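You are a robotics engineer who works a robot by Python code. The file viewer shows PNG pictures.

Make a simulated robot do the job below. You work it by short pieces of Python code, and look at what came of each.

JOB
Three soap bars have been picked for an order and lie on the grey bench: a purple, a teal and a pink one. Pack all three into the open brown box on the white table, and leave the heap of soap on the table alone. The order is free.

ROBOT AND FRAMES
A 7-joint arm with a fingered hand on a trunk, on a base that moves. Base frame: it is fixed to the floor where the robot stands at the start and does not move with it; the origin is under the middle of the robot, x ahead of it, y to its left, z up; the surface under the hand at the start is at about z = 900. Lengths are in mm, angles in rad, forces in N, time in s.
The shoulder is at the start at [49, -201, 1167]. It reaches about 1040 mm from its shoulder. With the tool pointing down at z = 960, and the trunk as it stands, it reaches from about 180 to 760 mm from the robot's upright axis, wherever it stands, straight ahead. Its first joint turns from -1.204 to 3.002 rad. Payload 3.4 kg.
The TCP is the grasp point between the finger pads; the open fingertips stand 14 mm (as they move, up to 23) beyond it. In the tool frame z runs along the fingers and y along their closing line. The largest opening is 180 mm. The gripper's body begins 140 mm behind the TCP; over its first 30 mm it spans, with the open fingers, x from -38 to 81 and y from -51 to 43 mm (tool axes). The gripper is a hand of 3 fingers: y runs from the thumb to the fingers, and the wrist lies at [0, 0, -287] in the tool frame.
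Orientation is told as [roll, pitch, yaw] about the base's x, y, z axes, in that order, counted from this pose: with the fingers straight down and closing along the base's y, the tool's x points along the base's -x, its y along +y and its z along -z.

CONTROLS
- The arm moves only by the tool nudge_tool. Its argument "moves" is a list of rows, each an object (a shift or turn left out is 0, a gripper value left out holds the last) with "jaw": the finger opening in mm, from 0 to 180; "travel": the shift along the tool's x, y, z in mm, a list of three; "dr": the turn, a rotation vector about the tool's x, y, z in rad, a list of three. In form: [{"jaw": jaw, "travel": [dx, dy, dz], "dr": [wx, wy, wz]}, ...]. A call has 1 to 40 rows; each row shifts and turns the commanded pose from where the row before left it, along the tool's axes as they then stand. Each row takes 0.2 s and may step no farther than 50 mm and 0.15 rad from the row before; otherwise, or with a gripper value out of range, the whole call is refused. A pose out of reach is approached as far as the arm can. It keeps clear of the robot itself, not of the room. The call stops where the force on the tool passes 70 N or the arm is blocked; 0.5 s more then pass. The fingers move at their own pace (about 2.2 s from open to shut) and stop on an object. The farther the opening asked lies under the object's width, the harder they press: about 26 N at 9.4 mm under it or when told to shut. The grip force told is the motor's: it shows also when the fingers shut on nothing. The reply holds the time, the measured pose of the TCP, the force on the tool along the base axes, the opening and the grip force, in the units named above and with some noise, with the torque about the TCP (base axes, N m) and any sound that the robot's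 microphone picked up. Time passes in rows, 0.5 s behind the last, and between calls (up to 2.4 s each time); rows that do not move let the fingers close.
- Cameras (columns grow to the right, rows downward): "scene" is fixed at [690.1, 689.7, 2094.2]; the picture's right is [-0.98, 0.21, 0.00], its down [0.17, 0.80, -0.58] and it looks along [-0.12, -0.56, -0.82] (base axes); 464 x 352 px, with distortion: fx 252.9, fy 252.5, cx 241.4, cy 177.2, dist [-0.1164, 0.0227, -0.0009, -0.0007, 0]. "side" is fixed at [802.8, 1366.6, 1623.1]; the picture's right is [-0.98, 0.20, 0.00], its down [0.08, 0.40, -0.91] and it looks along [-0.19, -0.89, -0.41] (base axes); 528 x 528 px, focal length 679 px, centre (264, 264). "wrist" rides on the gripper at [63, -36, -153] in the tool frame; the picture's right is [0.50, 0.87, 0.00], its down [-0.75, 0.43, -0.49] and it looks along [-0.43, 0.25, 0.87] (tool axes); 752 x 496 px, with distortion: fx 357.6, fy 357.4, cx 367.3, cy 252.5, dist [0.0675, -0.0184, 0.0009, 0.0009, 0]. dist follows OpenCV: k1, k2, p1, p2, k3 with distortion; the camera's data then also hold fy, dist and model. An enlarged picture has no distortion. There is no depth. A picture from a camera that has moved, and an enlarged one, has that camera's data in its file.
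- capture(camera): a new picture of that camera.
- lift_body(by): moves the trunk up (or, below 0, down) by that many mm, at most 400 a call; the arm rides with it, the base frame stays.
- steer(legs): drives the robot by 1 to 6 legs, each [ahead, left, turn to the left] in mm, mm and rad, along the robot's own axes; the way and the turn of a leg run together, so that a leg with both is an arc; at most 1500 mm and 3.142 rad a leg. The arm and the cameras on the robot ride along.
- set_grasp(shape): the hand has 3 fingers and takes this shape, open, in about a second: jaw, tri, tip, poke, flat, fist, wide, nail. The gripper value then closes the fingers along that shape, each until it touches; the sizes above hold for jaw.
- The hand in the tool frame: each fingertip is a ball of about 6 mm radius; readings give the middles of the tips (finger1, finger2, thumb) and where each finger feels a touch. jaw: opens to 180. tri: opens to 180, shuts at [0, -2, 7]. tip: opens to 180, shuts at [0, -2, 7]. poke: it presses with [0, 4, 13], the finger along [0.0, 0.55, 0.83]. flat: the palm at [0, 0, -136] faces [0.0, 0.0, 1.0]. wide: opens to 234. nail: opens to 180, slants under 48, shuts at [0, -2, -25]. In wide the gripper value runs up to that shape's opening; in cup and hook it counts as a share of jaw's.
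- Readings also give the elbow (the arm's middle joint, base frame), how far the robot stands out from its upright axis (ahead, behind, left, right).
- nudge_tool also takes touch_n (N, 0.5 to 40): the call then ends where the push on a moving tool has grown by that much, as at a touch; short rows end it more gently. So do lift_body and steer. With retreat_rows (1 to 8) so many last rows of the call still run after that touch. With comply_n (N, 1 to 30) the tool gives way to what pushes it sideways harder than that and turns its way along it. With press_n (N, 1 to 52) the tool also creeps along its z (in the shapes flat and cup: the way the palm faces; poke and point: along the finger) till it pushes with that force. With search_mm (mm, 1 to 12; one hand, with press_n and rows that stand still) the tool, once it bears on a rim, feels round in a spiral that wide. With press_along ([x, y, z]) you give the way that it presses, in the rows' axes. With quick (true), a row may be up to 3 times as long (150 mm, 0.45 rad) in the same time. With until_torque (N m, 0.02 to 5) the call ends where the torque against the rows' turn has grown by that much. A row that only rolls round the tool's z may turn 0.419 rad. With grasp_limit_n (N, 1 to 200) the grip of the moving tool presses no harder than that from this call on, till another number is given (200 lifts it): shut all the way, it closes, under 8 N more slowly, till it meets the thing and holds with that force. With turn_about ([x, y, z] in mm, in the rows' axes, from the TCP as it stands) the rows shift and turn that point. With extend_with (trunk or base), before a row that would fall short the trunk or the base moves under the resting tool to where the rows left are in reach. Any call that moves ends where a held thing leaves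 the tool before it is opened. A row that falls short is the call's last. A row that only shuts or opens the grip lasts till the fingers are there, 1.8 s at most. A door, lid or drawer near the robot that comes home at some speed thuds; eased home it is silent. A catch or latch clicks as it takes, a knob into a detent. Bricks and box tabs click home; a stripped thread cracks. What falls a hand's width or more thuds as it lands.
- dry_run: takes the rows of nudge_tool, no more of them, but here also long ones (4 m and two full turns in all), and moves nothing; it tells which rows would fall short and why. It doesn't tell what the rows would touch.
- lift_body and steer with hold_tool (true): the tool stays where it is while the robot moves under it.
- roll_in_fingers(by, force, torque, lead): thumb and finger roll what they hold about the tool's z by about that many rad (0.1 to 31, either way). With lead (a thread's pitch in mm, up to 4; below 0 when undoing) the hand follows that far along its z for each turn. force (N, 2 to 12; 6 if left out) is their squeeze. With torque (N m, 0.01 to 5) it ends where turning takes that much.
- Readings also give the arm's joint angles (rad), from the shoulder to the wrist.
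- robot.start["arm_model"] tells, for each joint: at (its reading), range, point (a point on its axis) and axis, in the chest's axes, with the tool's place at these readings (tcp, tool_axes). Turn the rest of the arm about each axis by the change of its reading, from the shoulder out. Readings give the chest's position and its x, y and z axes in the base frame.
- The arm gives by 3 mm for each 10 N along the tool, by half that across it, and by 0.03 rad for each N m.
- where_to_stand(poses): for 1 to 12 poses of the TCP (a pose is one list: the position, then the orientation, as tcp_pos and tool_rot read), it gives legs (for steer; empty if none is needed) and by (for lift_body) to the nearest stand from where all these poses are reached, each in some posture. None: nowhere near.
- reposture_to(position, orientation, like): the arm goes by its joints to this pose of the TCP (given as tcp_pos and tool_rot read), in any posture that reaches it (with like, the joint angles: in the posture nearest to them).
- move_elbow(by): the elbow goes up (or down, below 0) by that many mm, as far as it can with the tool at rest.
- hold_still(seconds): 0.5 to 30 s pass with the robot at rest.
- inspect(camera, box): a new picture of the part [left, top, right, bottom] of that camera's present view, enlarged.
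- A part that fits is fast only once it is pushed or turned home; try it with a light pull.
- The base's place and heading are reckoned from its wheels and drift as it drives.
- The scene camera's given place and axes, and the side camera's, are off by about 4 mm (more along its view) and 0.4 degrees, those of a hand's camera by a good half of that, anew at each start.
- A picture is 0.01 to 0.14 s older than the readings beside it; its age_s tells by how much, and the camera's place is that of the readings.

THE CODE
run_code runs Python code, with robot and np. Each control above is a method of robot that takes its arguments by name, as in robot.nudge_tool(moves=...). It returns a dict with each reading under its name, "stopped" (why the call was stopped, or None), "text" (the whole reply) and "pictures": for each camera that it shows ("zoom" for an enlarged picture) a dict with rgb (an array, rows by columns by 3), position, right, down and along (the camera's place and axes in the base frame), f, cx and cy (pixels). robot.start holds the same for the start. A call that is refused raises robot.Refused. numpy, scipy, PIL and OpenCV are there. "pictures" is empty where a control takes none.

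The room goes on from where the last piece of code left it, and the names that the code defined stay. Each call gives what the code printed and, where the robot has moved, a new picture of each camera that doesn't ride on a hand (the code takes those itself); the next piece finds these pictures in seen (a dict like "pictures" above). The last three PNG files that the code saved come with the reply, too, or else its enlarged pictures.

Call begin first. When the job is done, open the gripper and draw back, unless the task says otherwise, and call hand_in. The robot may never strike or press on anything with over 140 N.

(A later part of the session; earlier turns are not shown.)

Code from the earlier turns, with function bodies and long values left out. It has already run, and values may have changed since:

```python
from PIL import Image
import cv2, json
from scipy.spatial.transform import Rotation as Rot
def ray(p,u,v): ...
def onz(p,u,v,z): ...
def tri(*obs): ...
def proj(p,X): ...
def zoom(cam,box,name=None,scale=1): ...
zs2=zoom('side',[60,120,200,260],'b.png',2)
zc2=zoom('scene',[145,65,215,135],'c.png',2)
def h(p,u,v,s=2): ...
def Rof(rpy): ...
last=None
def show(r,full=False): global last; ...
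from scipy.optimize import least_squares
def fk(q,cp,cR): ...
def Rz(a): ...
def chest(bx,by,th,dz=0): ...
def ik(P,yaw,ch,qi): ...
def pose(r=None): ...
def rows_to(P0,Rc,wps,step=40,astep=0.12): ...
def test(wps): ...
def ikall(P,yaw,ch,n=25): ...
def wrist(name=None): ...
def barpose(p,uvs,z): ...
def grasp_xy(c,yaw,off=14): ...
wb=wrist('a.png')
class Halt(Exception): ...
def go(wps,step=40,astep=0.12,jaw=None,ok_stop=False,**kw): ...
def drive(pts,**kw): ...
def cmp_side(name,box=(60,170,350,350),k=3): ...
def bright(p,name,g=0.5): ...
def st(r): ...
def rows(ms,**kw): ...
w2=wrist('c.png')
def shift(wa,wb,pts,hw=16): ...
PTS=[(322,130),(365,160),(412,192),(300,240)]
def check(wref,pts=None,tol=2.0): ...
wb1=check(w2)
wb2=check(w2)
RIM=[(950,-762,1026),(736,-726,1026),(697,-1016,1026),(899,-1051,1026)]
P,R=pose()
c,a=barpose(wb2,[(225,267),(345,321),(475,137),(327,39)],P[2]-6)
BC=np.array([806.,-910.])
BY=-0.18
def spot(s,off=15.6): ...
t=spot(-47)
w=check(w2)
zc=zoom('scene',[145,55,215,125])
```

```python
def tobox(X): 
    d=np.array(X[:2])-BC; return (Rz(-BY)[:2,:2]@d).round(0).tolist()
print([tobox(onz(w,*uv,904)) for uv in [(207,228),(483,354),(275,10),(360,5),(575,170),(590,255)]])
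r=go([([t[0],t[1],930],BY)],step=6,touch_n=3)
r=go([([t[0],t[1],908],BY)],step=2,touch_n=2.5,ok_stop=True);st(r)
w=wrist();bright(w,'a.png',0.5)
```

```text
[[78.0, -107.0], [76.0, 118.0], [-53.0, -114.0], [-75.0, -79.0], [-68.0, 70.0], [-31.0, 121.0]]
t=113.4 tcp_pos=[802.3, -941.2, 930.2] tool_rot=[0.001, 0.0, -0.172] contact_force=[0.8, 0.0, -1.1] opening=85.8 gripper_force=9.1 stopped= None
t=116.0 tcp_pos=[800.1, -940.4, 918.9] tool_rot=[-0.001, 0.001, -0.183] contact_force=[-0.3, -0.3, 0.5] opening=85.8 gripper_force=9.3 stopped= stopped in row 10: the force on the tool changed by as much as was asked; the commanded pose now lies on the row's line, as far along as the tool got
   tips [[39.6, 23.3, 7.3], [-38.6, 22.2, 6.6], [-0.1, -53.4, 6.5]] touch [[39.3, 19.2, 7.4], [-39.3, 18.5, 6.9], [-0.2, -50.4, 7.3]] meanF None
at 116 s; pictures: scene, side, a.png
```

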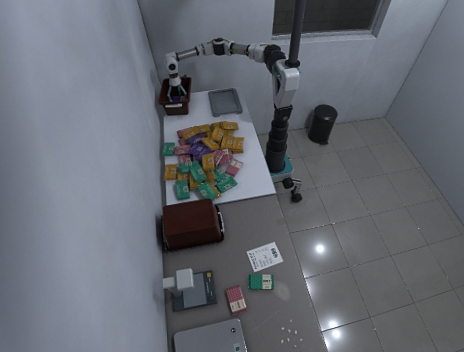

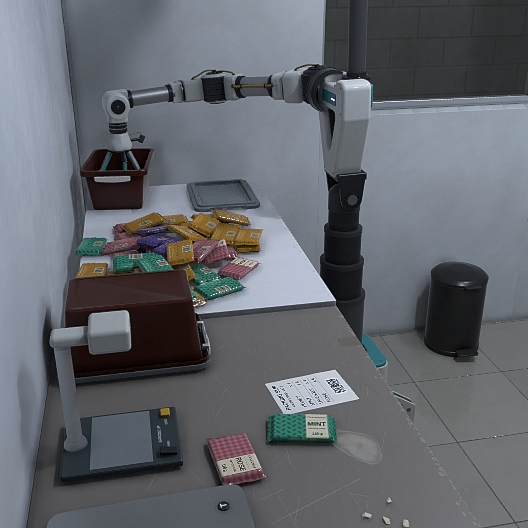

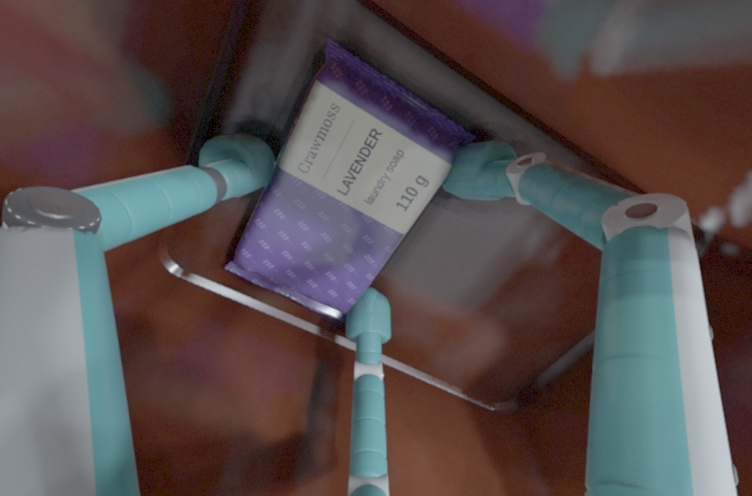

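```python
rows([{'jaw':92},{'jaw':99},{'jaw':105},{},{}])
go([([t[0],t[1],950],BY)],step=6,touch_n=4)
go([([t[0],t[1],1100],BY)],step=25)
w=wrist();bright(w,'a.png',0.55)
```

```text
t=117.7 tcp_pos=[799.7, -939.3, 918.3] tool_rot=[0.001, 0.001, -0.183] contact_force=[-0.5, -0.7, -0.1] opening=104.1 gripper_force=0.1 stopped= None
   tips [[50.0, 28.1, 6.5], [-50.1, 29.3, 6.8], [0.0, -59.6, 7.0]] touch None meanF [0.32, -0.05, 0.09]
t=119.5 tcp_pos=[801.0, -940.8, 949.5] tool_rot=[0.001, 0.001, -0.183] contact_force=[0.9, -0.1, 0.3] opening=104.1 gripper_force=0.2 stopped= None
t=121.5 tcp_pos=[799.3, -942.1, 1099.3] tool_rot=[0.002, -0.002, -0.181] contact_force=[0.7, -0.2, -1.0] opening=105.0 gripper_force=0.0 stopped= None
at 121 s; pictures: scene, side, a.png
```

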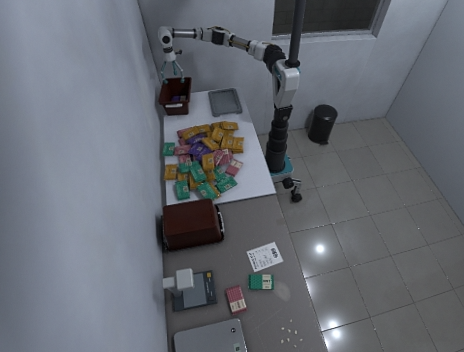

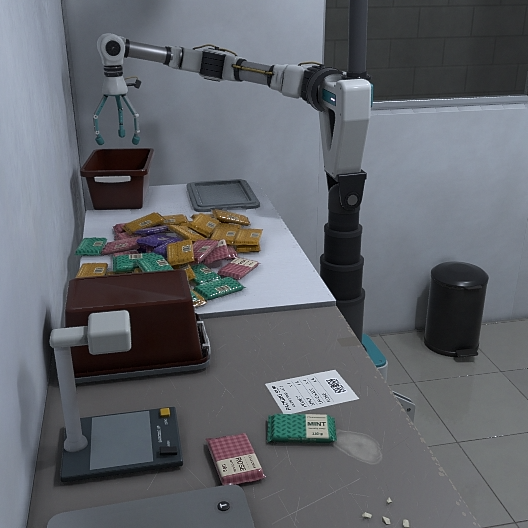

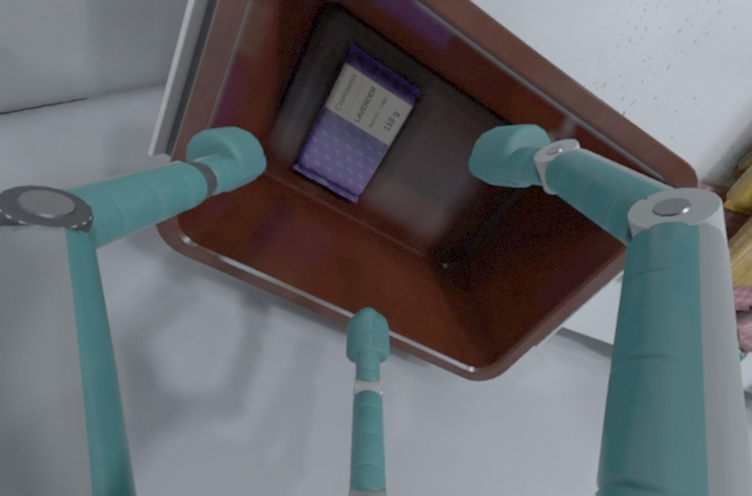

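```python
sc=seen['scene'];print([onz(sc,u,350,0).round().tolist() for u in (335,380,430)])
def drive(pts,**kw):
    for (x,y,th) in pts:
        bx,by,bt=last['robot x, y, heading']
        d=Rz(-bt)@np.array([x-bx,y-by,0])
        r=robot.steer(legs=[[float(d[0]),float(d[1]),float(th-bt)]],**kw)
        if r['stopped']: show(r);print(r['text']);raise Halt()
        r=robot.hold_still(seconds=1.0);show(r);print(' base',r['robot x, y, heading'])
    return r
go([([620,-750,1120],-0.1)],step=30,jaw=124)
drive([(-30,-570,0),(-30,580,0)])
go([([545,455,1010],-0.24)],step=30)
print(last['joint angles'])
wl=wrist('a.png'); zl=zoom('wrist',[200,10,500,260],'b.png')
```

```text
[[42.0, 879.0, 0.0], [-282.0, 970.0, 0.0], [-657.0, 1082.0, 0.0]]
t=123.9 tcp_pos=[620.6, -751.7, 1120.2] tool_rot=[0.002, -0.002, -0.094] contact_force=[-0.6, -0.2, 0.3] opening=123.9 gripper_force=0.1 stopped= None
t=127.1 tcp_pos=[456.3, -752.1, 1120.3] tool_rot=[0.0, -0.002, -0.089] contact_force=[0.1, -0.2, 0.0] opening=124.3 gripper_force=0.0 stopped= None
 base [-27.8, -566.4, 0.003]
t=134.0 tcp_pos=[465.0, 413.2, 1121.9] tool_rot=[0.0, -0.003, -0.118] contact_force=[0.1, 0.9, -0.2] opening=124.3 gripper_force=0.1 stopped= None
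 base [-11.7, 607.9, -0.023]
t=135.8 tcp_pos=[542.3, 452.6, 1008.8] tool_rot=[-0.003, -0.001, -0.234] contact_force=[0.1, -0.8, -0.5] opening=124.3 gripper_force=0.0 stopped= None
[1.602, 0.691, -1.497, 1.52, -1.576, 1.649, 2.609]
at 136 s; pictures: scene, side, a.png, b.png
```

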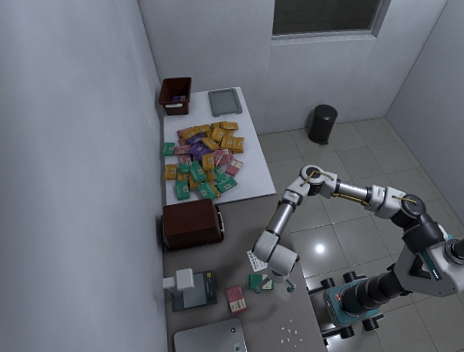

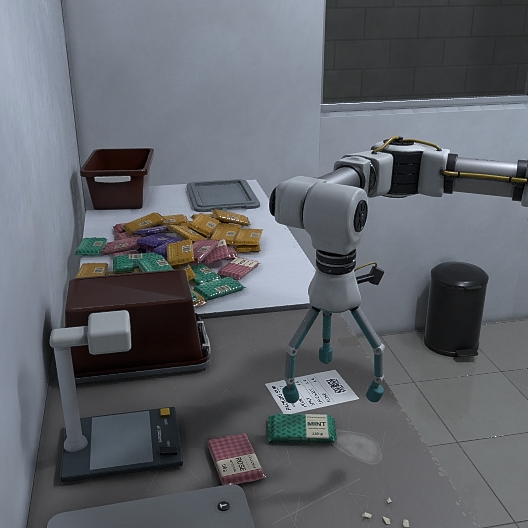

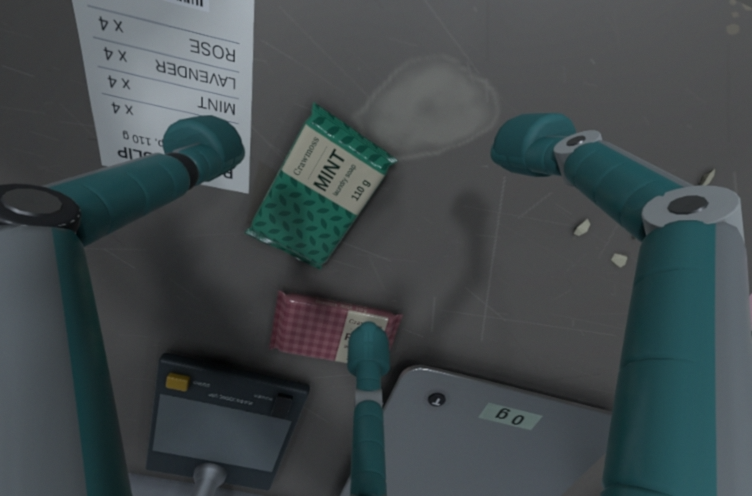

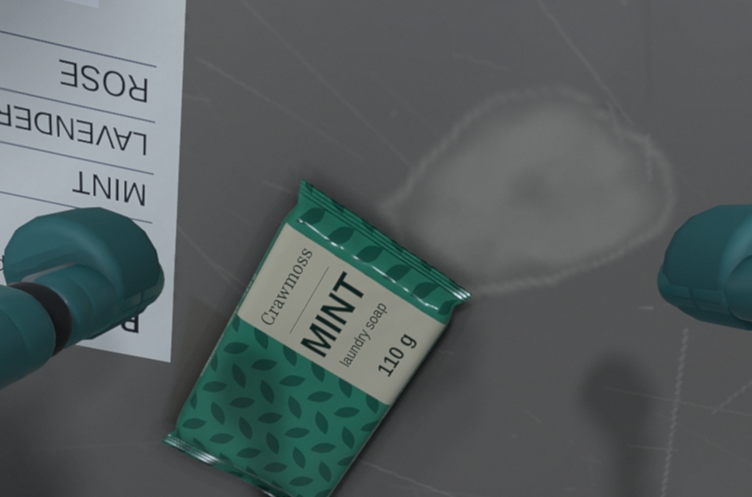

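```python
c,ang=barpose(wl,[(247,232),(316,269),(397,160),(315,103)],897)
g=grasp_xy(c,ang,14.5);print(g)
go([([g[0],g[1],950],ang)],step=20)
rows([{},{}])
wl=wrist('a.png'); zl=zoom('wrist',[180,10,540,310],'b.png')
```

```text
corners [[624.7, 376.5], [643.5, 437.7], [534.3, 474.0], [514.0, 408.4]] centre [579.1 424.1 897. ] len 115.2 w 64.0 68.7 ang -0.301
[583.423 437.984]
t=137.3 tcp_pos=[586.1, 438.7, 951.2] tool_rot=[-0.001, 0.005, -0.303] contact_force=[0.1, 0.4, -1.2] opening=124.3 gripper_force=0.0 stopped= None
t=137.7 tcp_pos=[585.9, 438.3, 951.0] tool_rot=[0.001, 0.001, -0.303] contact_force=[-0.2, -0.4, 0.7] opening=124.3 gripper_force=0.1 stopped= None
   tips [[59.2, 34.1, 7.2], [-59.5, 34.1, 7.4], [0.3, -68.5, 7.0]] touch None meanF [-0.45, -0.18, -0.11]
at 138 s; pictures: scene, side, a.png, b.png
```

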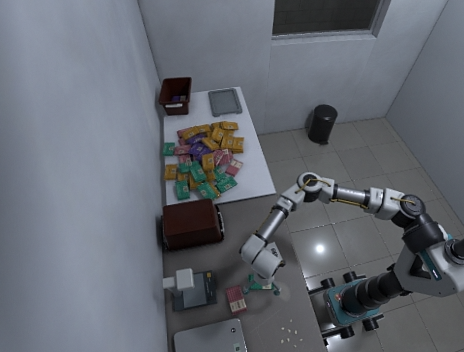

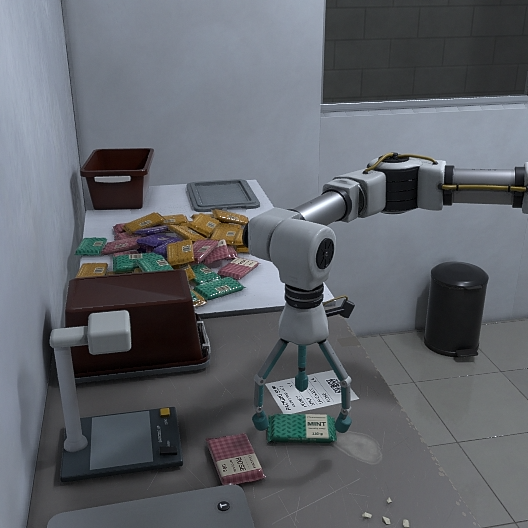

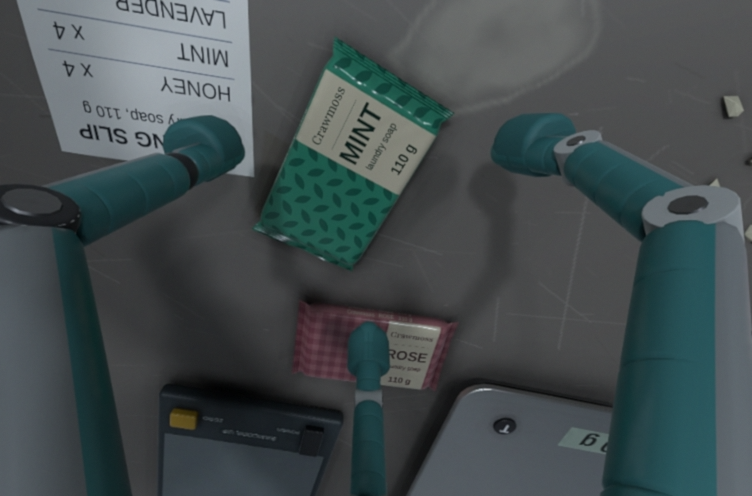

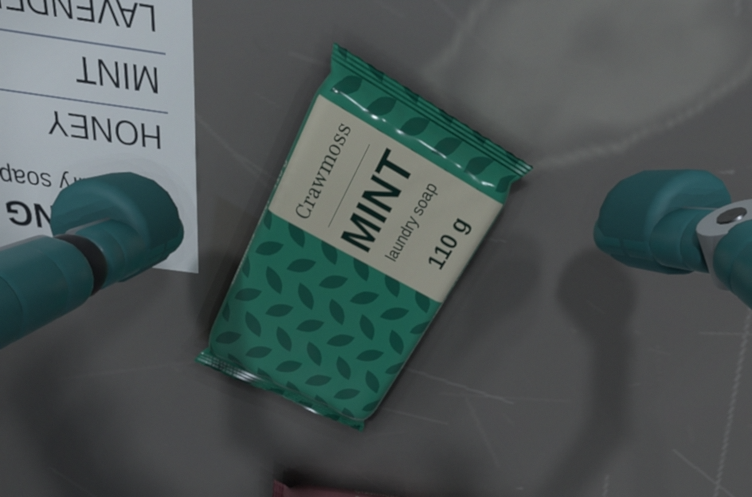

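```python
c,ang=barpose(zl,[(195,359),(364,430),(534,168),(335,42)],897)
# odometry -> fixed-camera frame, from the teal bar
cm=np.array([547.7,456.]);am=-0.243
dth=am-ang;print('heading error',dth)
def setT(cw,co,dth):
    global TR,Tt,Tth
    Tth=dth;TR=Rz(dth)[:2,:2];Tt=np.array(cw)-TR@np.array(co[:2])
def toW(p): return TR@np.array(p[:2])+Tt
def toO(p): return TR.T@(np.array(p[:2])-Tt)
setT(cm,c,dth);print('base true',toW(last['robot x, y, heading']),'rose pred',toO([673,507.2]),'rose seen',onz(wl,372,345,903))
g=grasp_xy(c,ang,14.5);print(g)
go([([g[0],g[1],925],ang)],step=12)
go([([g[0],g[1],909],ang)],step=5)
rows([{'jaw':112},{'jaw':104},{'jaw':98},{},{}],grasp_limit_n=9)
P,R=pose()
rows([{'travel':[0,0,(P[2]-903.5)/4]}]*4+[{},{},{}])
wrist('a.png');zoom('side',[255,370,355,470],'b.png')
```

```text
corners [[626.7, 374.4], [643.8, 442.7], [534.6, 476.2], [514.2, 407.8]] centre [579.8 425.3 897. ] len 115.8 w 70.4 71.3 ang -0.293
heading error 0.050165267821093984
base true [-52.242 608.65 ] rose pred [707.543 470.11 ] rose seen [701.414 468.981 903.   ]
[584.023 439.139]
t=139.3 tcp_pos=[582.3, 440.2, 923.8] tool_rot=[0.002, 0.004, -0.295] contact_force=[0.2, 0.1, -0.1] opening=124.3 gripper_force=0.0 stopped= None
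t=140.4 tcp_pos=[584.8, 437.4, 908.9] tool_rot=[0.002, -0.005, -0.293] contact_force=[-1.3, -0.8, 0.3] opening=124.3 gripper_force=0.2 stopped= None
t=142.3 tcp_pos=[584.8, 437.4, 908.7] tool_rot=[0.002, -0.005, -0.293] contact_force=[-0.1, -0.1, 0.8] opening=98.4 gripper_force=0.1 stopped= None
   tips [[47.7, 27.7, 6.7], [-47.9, 28.0, 6.8], [0.0, -55.9, 7.1]] touch None meanF [0.11, -0.13, -0.11]
t=143.8 tcp_pos=[584.7, 437.7, 903.8] tool_rot=[0.002, -0.005, -0.293] contact_force=[-0.1, 0.3, 0.5] opening=98.9 gripper_force=0.0 stopped= None
   tips [[47.7, 27.7, 6.7], [-48.3, 27.1, 6.4], [0.0, -55.9, 7.1]] touch [None, None, [0.0, -50.2, 7.0]] meanF [-0.11, -0.33, 0.09]
at 144 s; pictures: scene, side, a.png, b.png
```

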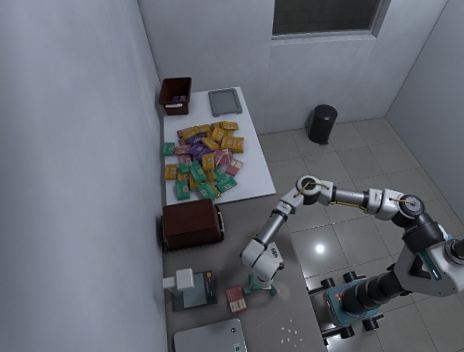

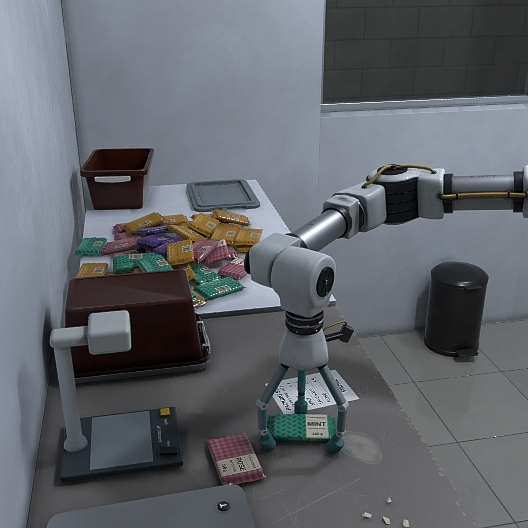

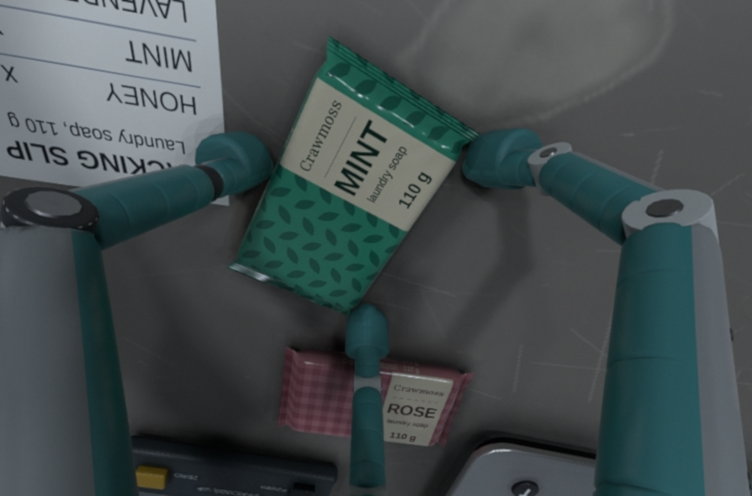

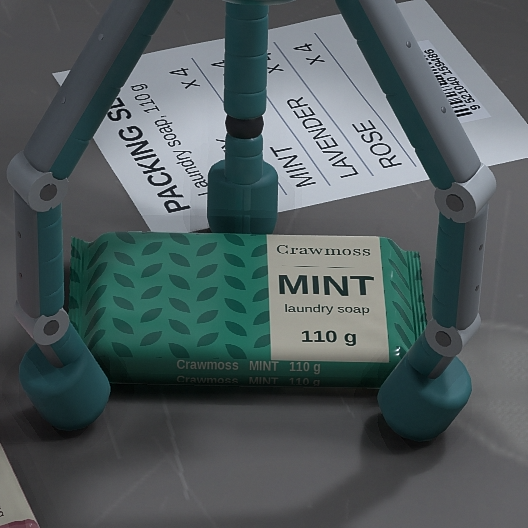

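```python
def feel(th,n=4,d=0.8):
    for i in range(n):
        r=rows([{'travel':[0,0,d]},{},{},{}])
        if r['mean force'][2]>th: return r
    return r
feel(0.3)
rows([{'jaw':92},{},{},{}])
rows([{'jaw':86},{},{},{}])
feel(2.5,n=4,d=1.0)
rows([{'jaw':79},{},{},{}],grasp_limit_n=9)
rows([{'travel':[0,0,-2.5]}]*4+[{},{},{}])
w1=wrist()
r=robot.hold_still(seconds=4);show(r);st(r)
w2=wrist();print('hold',np.round(shift(w1,w2,PTS),1))
rows([{'travel':[0,0,-15]},{},{'travel':[0,0,15]},{},{'travel':[0,0,-15]},{'travel':[0,20,0]},{},{'travel':[0,-20,0]},{'travel':[20,0,0]},{'travel':[-20,0,0]},{},{}])
w3=wrist('a.png');print('jog',np.round(shift(w2,w3,PTS),1))
zoom('side',[255,360,355,460],'b.png')
```

```text
t=144.7 tcp_pos=[584.8, 439.4, 901.8] tool_rot=[0.002, -0.005, -0.293] contact_force=[0.5, -0.4, 1.6] opening=98.5 gripper_force=0.0 stopped= None
   tips [[47.7, 27.7, 6.7], [-48.3, 27.1, 6.4], [0.0, -55.9, 7.1]] touch [[50.3, 28.7, 14.1], None, [0.0, -50.4, 7.2]] meanF [-0.09, -0.46, 0.94]
t=146.4 tcp_pos=[585.0, 439.7, 901.7] tool_rot=[0.002, -0.005, -0.293] contact_force=[0.0, 0.7, -0.1] opening=92.0 gripper_force=2.6 stopped= None
   tips [[44.7, 25.0, 6.7], [-43.8, 24.9, 7.4], [0.3, -54.0, 6.7]] touch [[44.8, 20.4, 8.9], [-43.9, 20.5, 7.1], [-0.1, -49.0, 7.2]] meanF [-0.17, -0.05, 0.57]
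t=147.9 tcp_pos=[584.9, 439.7, 901.6] tool_rot=[0.002, -0.005, -0.293] contact_force=[-0.9, -0.8, -0.1] opening=87.1 gripper_force=4.6 stopped= None
   tips [[40.4, 24.2, 7.1], [-40.2, 25.0, 6.8], [0.5, -52.8, 7.2]] touch [[40.7, 19.4, 7.8], [-40.1, 20.5, 6.7], [0.2, -48.9, 6.4]] meanF [-0.05, 0.03, 0.05]
t=149.4 tcp_pos=[585.0, 439.3, 901.3] tool_rot=[0.002, -0.005, -0.293] contact_force=[0.5, 0.0, 3.3] opening=87.9 gripper_force=5.0 stopped= None
   tips [[40.4, 23.8, 7.2], [-40.8, 24.6, 7.2], [0.5, -52.8, 7.2]] touch [[41.4, 21.3, 9.4], [-40.6, 19.7, 6.9], [0.8, -48.7, 6.9]] meanF [-0.11, 0.83, 2.04]
t=150.9 tcp_pos=[585.8, 439.4, 902.2] tool_rot=[0.003, -0.003, -0.295] contact_force=[-0.6, 0.6, 4.4] opening=87.6 gripper_force=5.2 stopped= None
   tips [[40.4, 23.8, 7.2], [-40.7, 24.0, 6.7], [0.5, -54.0, 6.9]] touch [[42.0, 20.8, 9.6], [-41.3, 20.2, 8.5], [-0.2, -49.9, 6.3]] meanF [-0.34, 0.23, 4.38]
t=152.0 tcp_pos=[586.0, 439.7, 902.1] tool_rot=[0.005, -0.005, -0.292] contact_force=[-0.8, 0.9, 3.8] opening=86.0 gripper_force=9.3 stopped= None
   tips [[40.5, 24.4, 8.1], [-40.7, 24.0, 6.7], [-0.1, -52.8, 7.1]] touch [[40.9, 19.4, 9.7], [-39.9, 20.2, 7.9], [0.1, -50.8, 6.0]] meanF [-0.29, 0.16, 4.66]
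t=153.5 tcp_pos=[584.6, 438.9, 909.6] tool_rot=[0.001, -0.002, -0.294] contact_force=[0.4, -0.1, -1.0] opening=86.5 gripper_force=8.5 stopped= None
   tips [[40.0, 22.8, 6.6], [-40.6, 23.5, 6.7], [-0.1, -52.8, 7.1]] touch [[40.4, 18.8, 7.5], [-40.7, 18.9, 7.5], [0.0, -50.2, 7.4]] meanF [0.1, 0.04, -1.3]
t=157.5 tcp_pos=[584.6, 438.9, 909.6] tool_rot=[0.001, -0.002, -0.294] contact_force=[-0.2, -0.5, -0.6] opening=86.5 gripper_force=8.5 stopped= None
   tips [[40.0, 22.8, 6.6], [-40.6, 23.5, 6.7], [-0.1, -52.8, 7.1]] touch [[39.2, 18.5, 7.0], [-39.6, 18.2, 6.6], [0.0, -50.1, 6.6]] meanF [-0.06, -0.03, -1.07]
hold [[ 0.   0. ]
 [-0.1 -0. ]
 [ 0.1  0. ]
 [-0.1 -0.1]]
t=160.2 tcp_pos=[584.6, 437.7, 926.7] tool_rot=[0.001, -0.002, -0.294] contact_force=[0.4, 0.1, -0.7] opening=83.4 gripper_force=8.9 stopped= None
   tips [[35.2, 23.1, 6.6], [-36.7, 23.1, 7.0], [0.1, -53.9, 7.9]] touch [[35.3, 19.0, 6.9], [-36.6, 18.5, 7.1], [0.6, -50.2, 7.6]] meanF [0.23, -0.12, -1.65]
jog [[-0.5 -1.5]
 [-0.1 -1.7]
 [ 0.2 -2.3]
 [ 0.5 -0.8]]
at 160 s; pictures: scene, side, a.png, b.png
```

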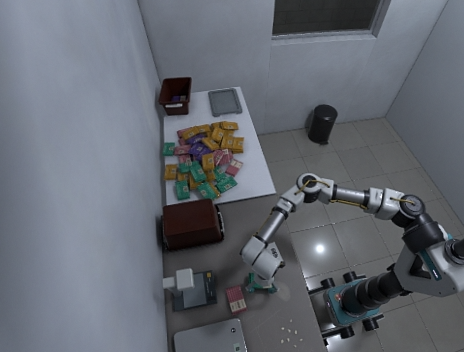

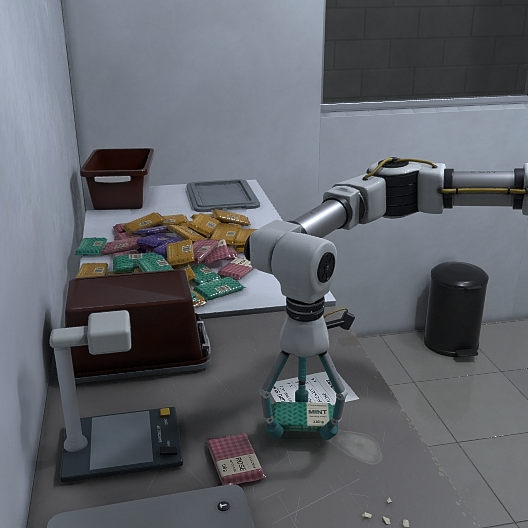

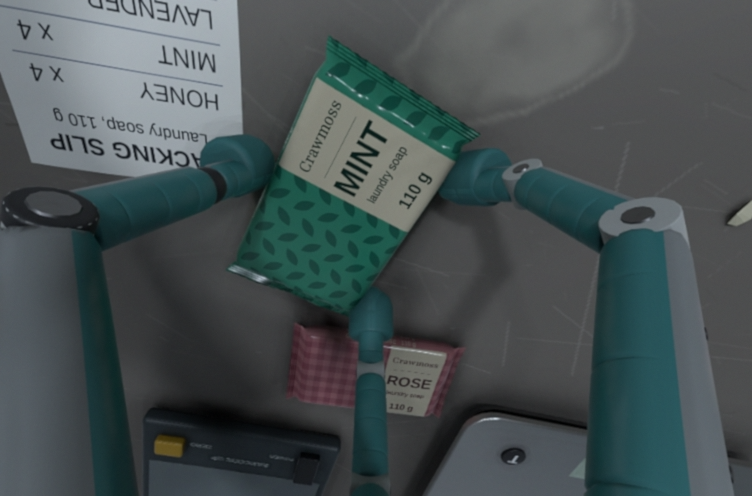

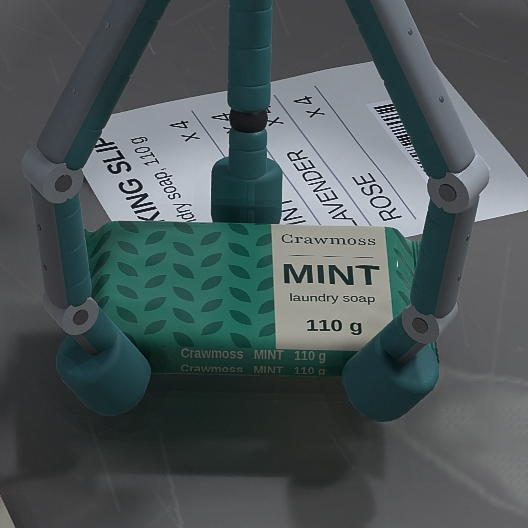

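```python
rows([{'travel':[0,0,5]}]*3+[{},{}])
w4=wrist();print(np.round(shift(w3,w4,PTS),1).tolist())
r=robot.hold_still(seconds=3);show(r);st(r)
for k in range(2):
    rows([{'travel':[0,0,-15]},{},{'travel':[0,0,15]},{},{'travel':[0,20,0]},{},{'travel':[0,-20,0]},{'travel':[20,0,0]},{'travel':[-20,0,0]},{},{}])
    w5=wrist('a.png');print('jog',np.round(shift(w3,w5,PTS),1).tolist())
zoom('side',[255,370,355,470],'b.png')
```

```text
t=161.3 tcp_pos=[585.9, 438.6, 911.0] tool_rot=[0.001, -0.002, -0.294] contact_force=[0.7, 0.9, -0.6] opening=83.9 gripper_force=8.7 stopped= None
   tips [[35.7, 21.9, 7.5], [-36.7, 23.1, 7.0], [0.1, -53.9, 7.9]] touch [[36.9, 17.7, 6.9], [-36.9, 19.3, 6.9], [0.5, -50.8, 6.5]] meanF [-0.14, 0.37, -0.79]
[[-2.1, -1.6], [-1.8, -1.9], [-1.1, -2.1], [-0.8, -0.9]]
t=164.3 tcp_pos=[585.9, 438.6, 910.9] tool_rot=[0.001, -0.002, -0.294] contact_force=[0.5, -2.1, -1.0] opening=83.9 gripper_force=8.8 stopped= None
   tips [[35.7, 21.9, 7.5], [-36.7, 23.1, 7.0], [0.1, -53.9, 7.9]] touch [[36.0, 17.7, 6.9], [-36.6, 19.5, 6.5], [0.0, -51.0, 6.7]] meanF [-0.09, -0.05, -1.13]
t=166.7 tcp_pos=[582.1, 437.8, 909.9] tool_rot=[0.001, -0.002, -0.294] contact_force=[-0.6, 1.0, -1.0] opening=84.0 gripper_force=9.1 stopped= None
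   tips [[35.7, 21.9, 7.5], [-36.7, 23.1, 7.0], [0.1, -53.9, 7.9]] touch [[35.7, 18.1, 7.2], [-37.1, 19.0, 7.2], [0.8, -50.8, 7.0]] meanF [-0.2, -0.22, -0.77]
jog [[-2.2, -1.6], [-1.8, -1.9], [-1.2, -2.2], [-0.8, -0.9]]
t=169.1 tcp_pos=[582.9, 439.8, 910.0] tool_rot=[0.001, -0.002, -0.296] contact_force=[0.1, -0.8, -1.4] opening=84.0 gripper_force=8.8 stopped= None
   tips [[35.7, 21.9, 7.5], [-36.7, 23.1, 7.0], [0.1, -53.9, 7.9]] touch [[36.2, 18.0, 6.8], [-37.1, 18.7, 7.0], [-0.5, -51.3, 6.9]] meanF [0.06, -0.51, -0.73]
jog [[-2.2, -1.6], [-1.9, -2.0], [-1.2, -2.2], [-0.8, -0.9]]
at 169 s; pictures: scene, side, a.png, b.png
```

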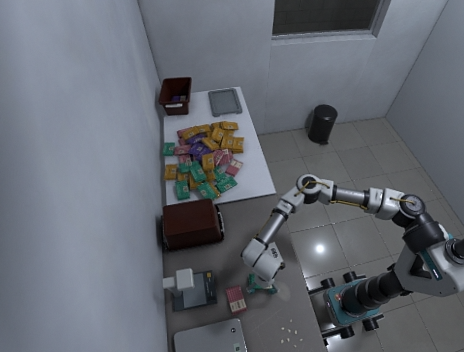

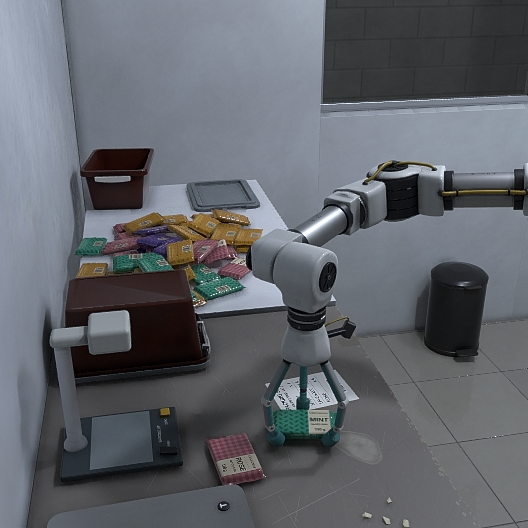

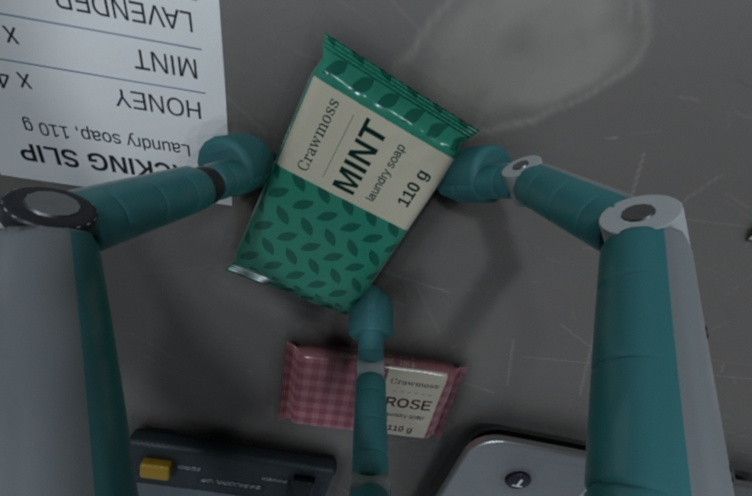

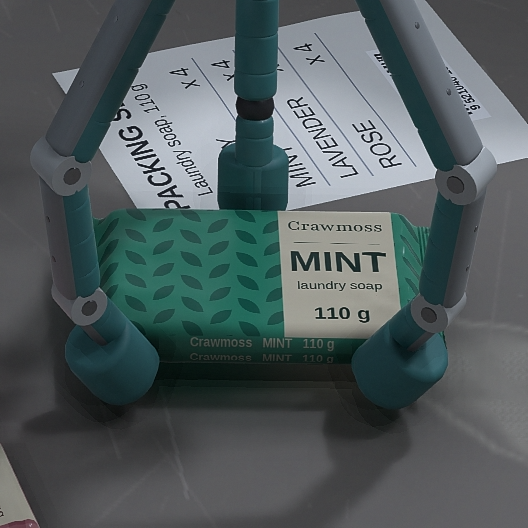

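```python
CT={'position':np.array([63,-36,-153.]),'right':np.array([0.4984,0.867,0.0]),'down':np.array([-0.7545,0.4337,-0.4926]),'along':np.array([-0.4271,0.2455,0.8703]),'f':357.6,'fy':357.4,'cx':367.3,'cy':252.5,'dist':w2['dist']}
def inhand(wa,wb,ztop=-2):
    A=cv2.cvtColor(wa['rgb'],cv2.COLOR_RGB2GRAY);B=cv2.cvtColor(wb['rgb'],cv2.COLOR_RGB2GRAY)
    m=np.zeros_like(A);cv2.fillPoly(m,[np.array([(325,95),(435,165),(345,285),(260,250)])],255)
    p0=cv2.goodFeaturesToTrack(A,120,0.01,6,mask=m)
    p1,s,e=cv2.calcOpticalFlowPyrLK(A,B,p0,None,winSize=(17,17),maxLevel=1)
    p0=p0.reshape(-1,2);p1=p1.reshape(-1,2)
    X=np.array([onz(CT,u,v,ztop) for u,v in p0]);c0=np.array([0,-15,ztop])
    def f(x):
        Y=(X-c0)@Rot.from_rotvec(x[3:]).as_matrix().T+c0+x[:3]
        return (np.array([proj(CT,y) for y in Y])-p1).ravel()
    s=least_squares(f,np.zeros(6),loss='soft_l1',f_scale=0.2)
    print('in-hand move mm',s.x[:3].round(2),'deg',np.degrees(s.x[3:]).round(2),'res',np.median(np.abs(s.fun)).round(2),len(X));return s.x
inhand(w2,w3);inhand(w2,w5)
```

```text
in-hand move mm [ 0.57 -0.15  0.21] deg [ 0.38 -0.22 -0.49] res 0.05 96
in-hand move mm [ 0.9  -0.9   0.29] deg [ 0.39 -0.29 -1.07] res 0.06 96
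at 169 s; pictures: none, as the robot has not moved
```

```python
def check(wref,tol=1.5):
    w=wrist();x=inhand(wref,w)
    if np.linalg.norm(x[:3])>tol: raise Halt()
    return w
def driveW(pts):
    for x,y,th in pts:
        o=toO([x,y]);drive([(o[0],o[1],th-Tth)])
        print('  true est',toW(last['robot x, y, heading']).round(),round(last['robot x, y, heading'][2]+Tth,3))
def goW(wps,**kw):
    return go([(list(toO(P[:2]))+[P[2]],yaw-Tth) for P,yaw in wps],**kw)
wref=w5
goW([([551,470,990],-0.24)],step=8);check(wref)
goW([([430,440,1035],-0.1)],step=12,astep=0.04);check(wref)
driveW([(-40,200,0)]);check(wref)
driveW([(-30,-560,0)]);w=check(wref)
Image.fromarray(w['rgb']).save('a.png')
```

```text
t=172.0 tcp_pos=[587.2, 438.3, 990.4] tool_rot=[-0.006, -0.003, -0.284] contact_force=[0.0, 0.3, -1.0] opening=84.0 gripper_force=8.9 stopped= None
in-hand move mm [0.01 0.   0.01] deg [0.09 0.02 0.04] res 0.08 101
t=174.9 tcp_pos=[460.0, 415.8, 1034.7] tool_rot=[0.006, 0.001, -0.155] contact_force=[0.4, -0.2, -1.0] opening=84.0 gripper_force=9.4 stopped= None
in-hand move mm [-0.01  0.01  0.02] deg [0.08 0.03 0.03] res 0.08 101
t=179.5 tcp_pos=[434.7, -9.4, 1034.6] tool_rot=[0.001, 0.002, -0.188] contact_force=[0.0, 0.7, -1.2] opening=83.9 gripper_force=9.1 stopped= None
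 base [-35.3, 195.3, -0.06]
  true est [-55. 195.] -0.01
in-hand move mm [0.13 0.05 0.1 ] deg [ 0.02 -0.39 -0.06] res 0.15 101
t=184.8 tcp_pos=[431.1, -769.9, 1035.7] tool_rot=[0.0, 0.004, -0.178] contact_force=[0.6, -0.5, -1.4] opening=83.9 gripper_force=9.2 stopped= None
 base [-44.5, -566.0, -0.052]
  true est [ -26. -565.] -0.002
in-hand move mm [0.16 0.01 0.08] deg [-0.06 -0.29 -0.03] res 0.15 101
at 185 s; pictures: scene, side, a.png
```

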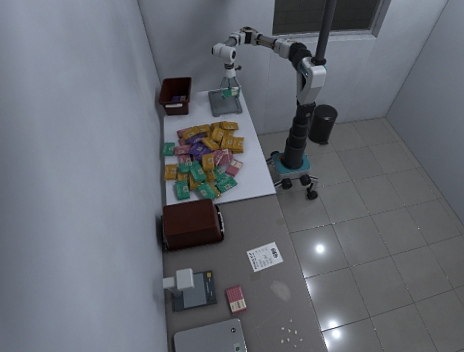

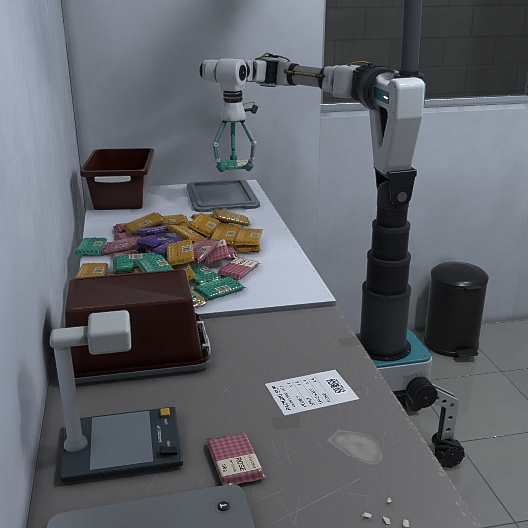

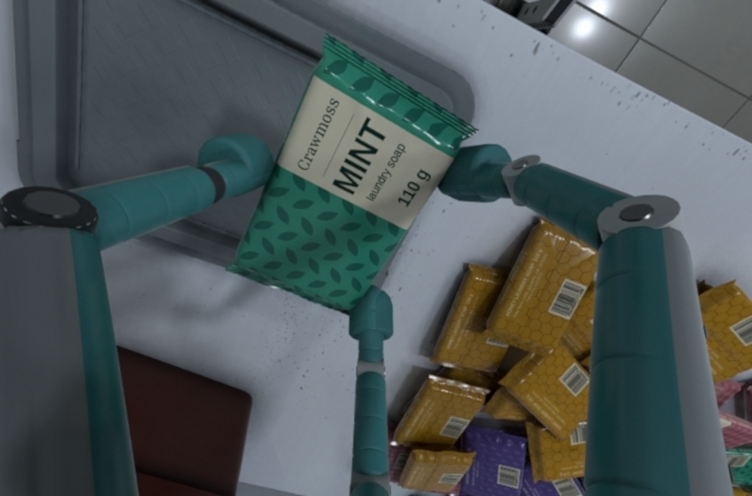

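```python
e1=onz(w,497,2,900);e2=onz(w,750,142,900);bc=onz(w,252,392,900)
print(toW(e1),toW(e2),toW(bc))
print('ref (first survey):',onz(wb,176,434,900),onz(wb,430,0,900),onz(wb,750,250,900))
print('box foot from fixed cams',onz(*h(zs2,622,670),900),onz(*h(zc2,558,506),900))
```

```text
[ 336.211 -704.305] [ 340.92  -480.202] [ 763.678 -761.548]
ref (first survey): [ 762.78  -762.969  900.   ] [ 333.266 -753.936  900.   ] [ 340.689 -473.857  900.   ]
box foot from fixed cams [ 764.916 -731.586  900.   ] [ 761.374 -747.607  900.   ]
at 185 s; pictures: none, as the robot has not moved
```

```python
P,R=pose()
goW([(list(toW(P))+[1100],-0.12)],step=12);check(wref)
driveW([(135,-570,0)]);check(wref)
goW([([700,-850,1100],-0.155)],step=18,astep=0.05);wb1=check(wref)
goW([([820,-870,1097],-0.155)],step=15);rows([{},{}]);wb2=check(wref)
bright(wb1,'a.png',0.6);bright(wb2,'b.png',0.6)
```

```text
t=186.6 tcp_pos=[428.9, -770.2, 1098.5] tool_rot=[0.004, 0.005, -0.169] contact_force=[-0.1, 0.0, -1.0] opening=83.9 gripper_force=8.8 stopped= None
in-hand move mm [0.17 0.01 0.06] deg [-0.13 -0.2  -0.01] res 0.09 101
t=189.8 tcp_pos=[591.1, -782.6, 1099.3] tool_rot=[0.004, -0.004, -0.167] contact_force=[-0.3, 0.0, -1.1] opening=83.9 gripper_force=9.2 stopped= None
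 base [120.1, -579.5, -0.044]
  true est [ 139. -571.] 0.006
in-hand move mm [ 0.1  -0.03  0.02] deg [-0.14 -0.31  0.07] res 0.09 101
t=192.0 tcp_pos=[667.0, -887.7, 1099.4] tool_rot=[0.001, 0.002, -0.206] contact_force=[0.5, 0.5, -0.6] opening=83.9 gripper_force=8.7 stopped= None
in-hand move mm [ 0.1  -0.03  0.05] deg [ 0.33 -0.25  0.16] res 0.25 101
t=195.1 tcp_pos=[784.9, -912.0, 1097.1] tool_rot=[-0.004, -0.002, -0.207] contact_force=[-0.3, 0.1, -1.5] opening=83.9 gripper_force=9.3 stopped= None
t=195.6 tcp_pos=[785.0, -912.0, 1097.2] tool_rot=[-0.004, -0.002, -0.207] contact_force=[0.7, -0.1, -2.0] opening=83.9 gripper_force=8.7 stopped= None
   tips [[37.1, 21.7, 6.8], [-36.1, 23.4, 7.3], [0.1, -53.9, 7.9]] touch [[37.3, 18.1, 7.1], [-35.4, 19.1, 6.6], [0.1, -50.9, 7.2]] meanF [-0.04, 0.13, -0.82]
in-hand move mm [ 0.07 -0.03  0.08] deg [ 0.54 -0.17  0.19] res 0.11 101
at 196 s; pictures: scene, side, a.png, b.png
```

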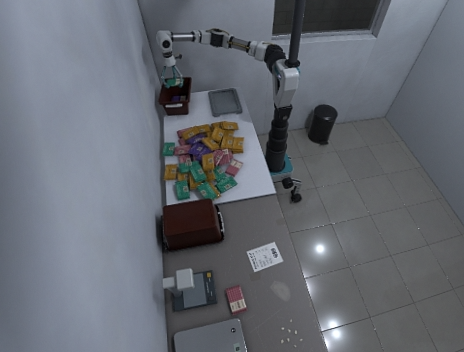

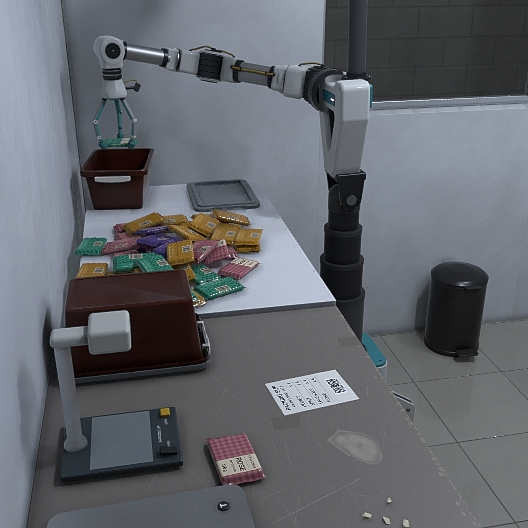

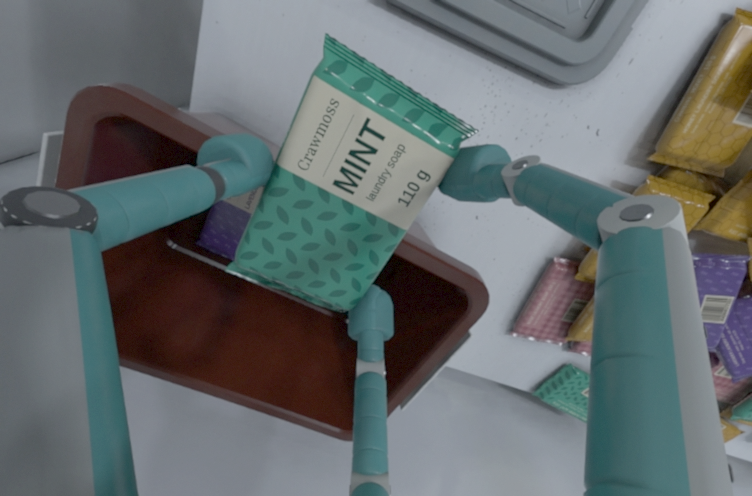

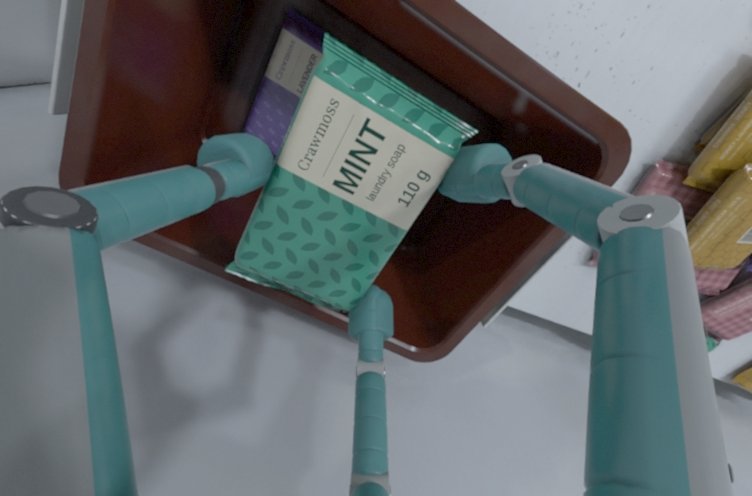

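```python
def fitbox(obs,z=1040):
    global BC,BY
    M=np.array([m for _,_,m in obs],float);X=np.array([onz(p,*uv,z)[:2] for p,uv,_ in obs])
    f=lambda x:((M@Rz(x[2])[:2,:2].T+x[:2])-X).ravel()
    s=least_squares(f,[800,-910,-0.2]);BC=s.x[:2];BY=s.x[2];print('box',BC.round(1),round(BY,3),'res',s.fun.round(1))
fitbox([(wb2,(430,369),(103,141)),(wb2,(642,135),(-103,141)),(wb2,(54,192),(100,-140)),(wb1,(498,291),(-103,141)),(wb1,(75,78),(-100,-140))])
print('purple corner',tobox(onz(wb2,290,10,912)),tobox(onz(wb1,197,243,912)))
P,R=pose()
c,a=barpose(wb2,[(225,270),(345,316),(479,131),(326,33)],P[2]-6);print('in hand',R.T@(c-P),a-last['tool_rot'][2])
t=spot(52,16.5);print(t)
go([([t[0],t[1],1085],BY)],step=12)
go([([t[0],t[1],955],BY)],step=8,touch_n=4)
w=check(wref);bright(w,'a.png',0.5)
zc=zoom('scene',[145,55,215,125]);bright(zc,'c.png',0.6)
```

```text
box [ 782.4 -933.5] -0.207 res [-2.  -0.8  1.2  4.5  4.6 -2.7 -0.4  0.6 -3.3 -1.7]
purple corner [-56.0, -80.0] [59.0, -81.0]
corners [[832.9, -973.5], [842.6, -905.9], [729.1, -880.7], [715.6, -950.7]] centre [ 780.  -927.7 1091.2] len 117.9 w 68.4 71.3 ang -0.205
in hand [  1.638 -16.36    6.062] 0.0018836810350985889
[ 796.466 -866.431]
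t=197.3 tcp_pos=[796.8, -866.1, 1085.1] tool_rot=[0.004, 0.0, -0.207] contact_force=[-0.4, -0.2, -1.2] opening=83.9 gripper_force=8.5 stopped= None
t=203.0 tcp_pos=[795.2, -867.0, 956.3] tool_rot=[0.004, 0.0, -0.207] contact_force=[-0.6, -0.2, -1.4] opening=83.9 gripper_force=8.2 stopped= None
in-hand move mm [-0.1   0.01  0.5 ] deg [ 0.64 -0.7   0.25] res 0.56 101
at 203 s; pictures: scene, side, a.png, c.png
```

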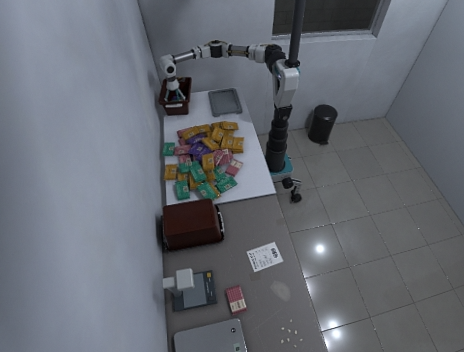

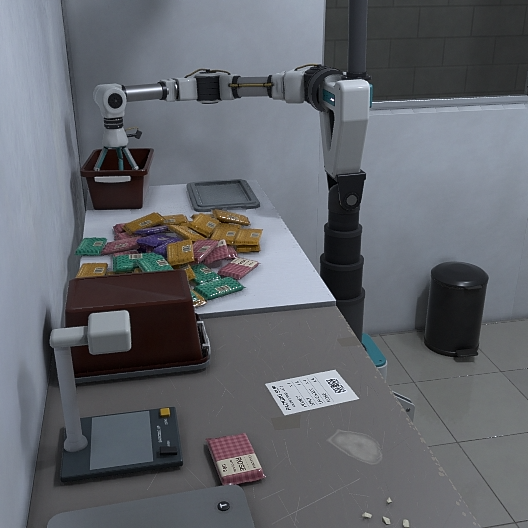

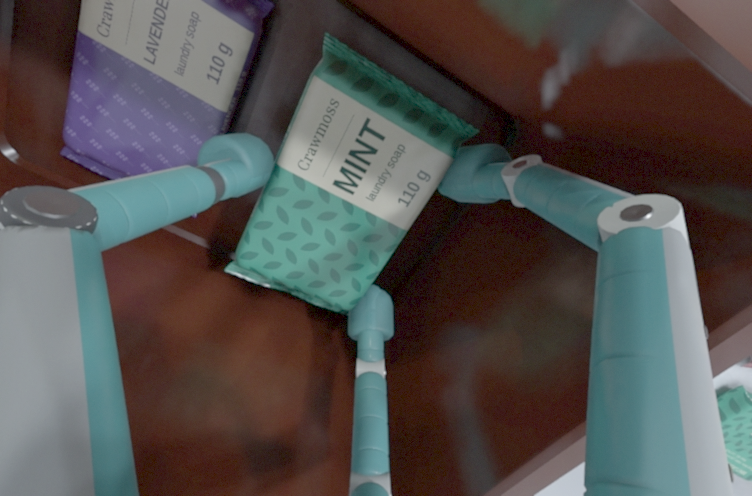

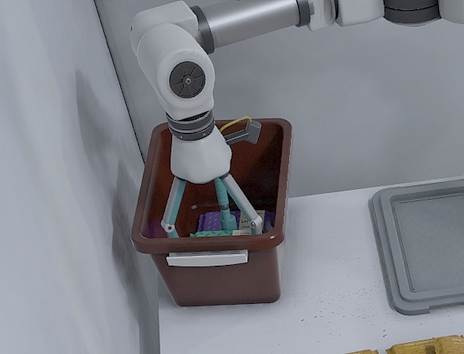

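```python
print('purple',[tobox(onz(w,*uv,912)) for uv in [(61,152),(196,217),(274,5)]],'floor',[tobox(onz(w,*uv,904)) for uv in [(515,125),(340,5),(190,238),(400,275)]])
P,R=pose();print('tips',[tobox(P+R@np.array(f)) for f in last['fingertips']])
r=go([([t[0],t[1],932],BY)],step=5,touch_n=3)
r=go([([t[0],t[1],910],BY)],step=2,touch_n=2.5,ok_stop=True);st(r)
w=wrist();bright(w,'a.png',0.5)
```

```text
purple [[60.0, -82.0], [61.0, -12.0], [-56.0, -12.0]] floor [[-72.0, 118.0], [-72.0, 13.0], [82.0, -12.0], [40.0, 117.0]]
tips [[-38.0, 89.0], [35.0, 91.0], [-1.0, 14.0]]
t=204.5 tcp_pos=[797.0, -865.6, 930.0] tool_rot=[-0.003, 0.002, -0.205] contact_force=[-0.9, -0.2, -1.1] opening=83.9 gripper_force=9.1 stopped= None
t=207.1 tcp_pos=[797.4, -865.3, 917.1] tool_rot=[-0.003, 0.002, -0.205] contact_force=[-0.2, -0.1, -0.3] opening=83.9 gripper_force=9.1 stopped= stopped in row 10: the force on the tool changed by as much as was asked; the commanded pose now lies on the row's line, as far along as the tool got
   tips [[37.1, 21.7, 6.8], [-36.1, 23.4, 7.3], [0.1, -53.9, 7.9]] touch [[35.9, 18.0, 6.4], [-36.0, 18.6, 7.8], [1.0, -50.7, 6.8]] meanF None
at 207 s; pictures: scene, side, a.png
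```

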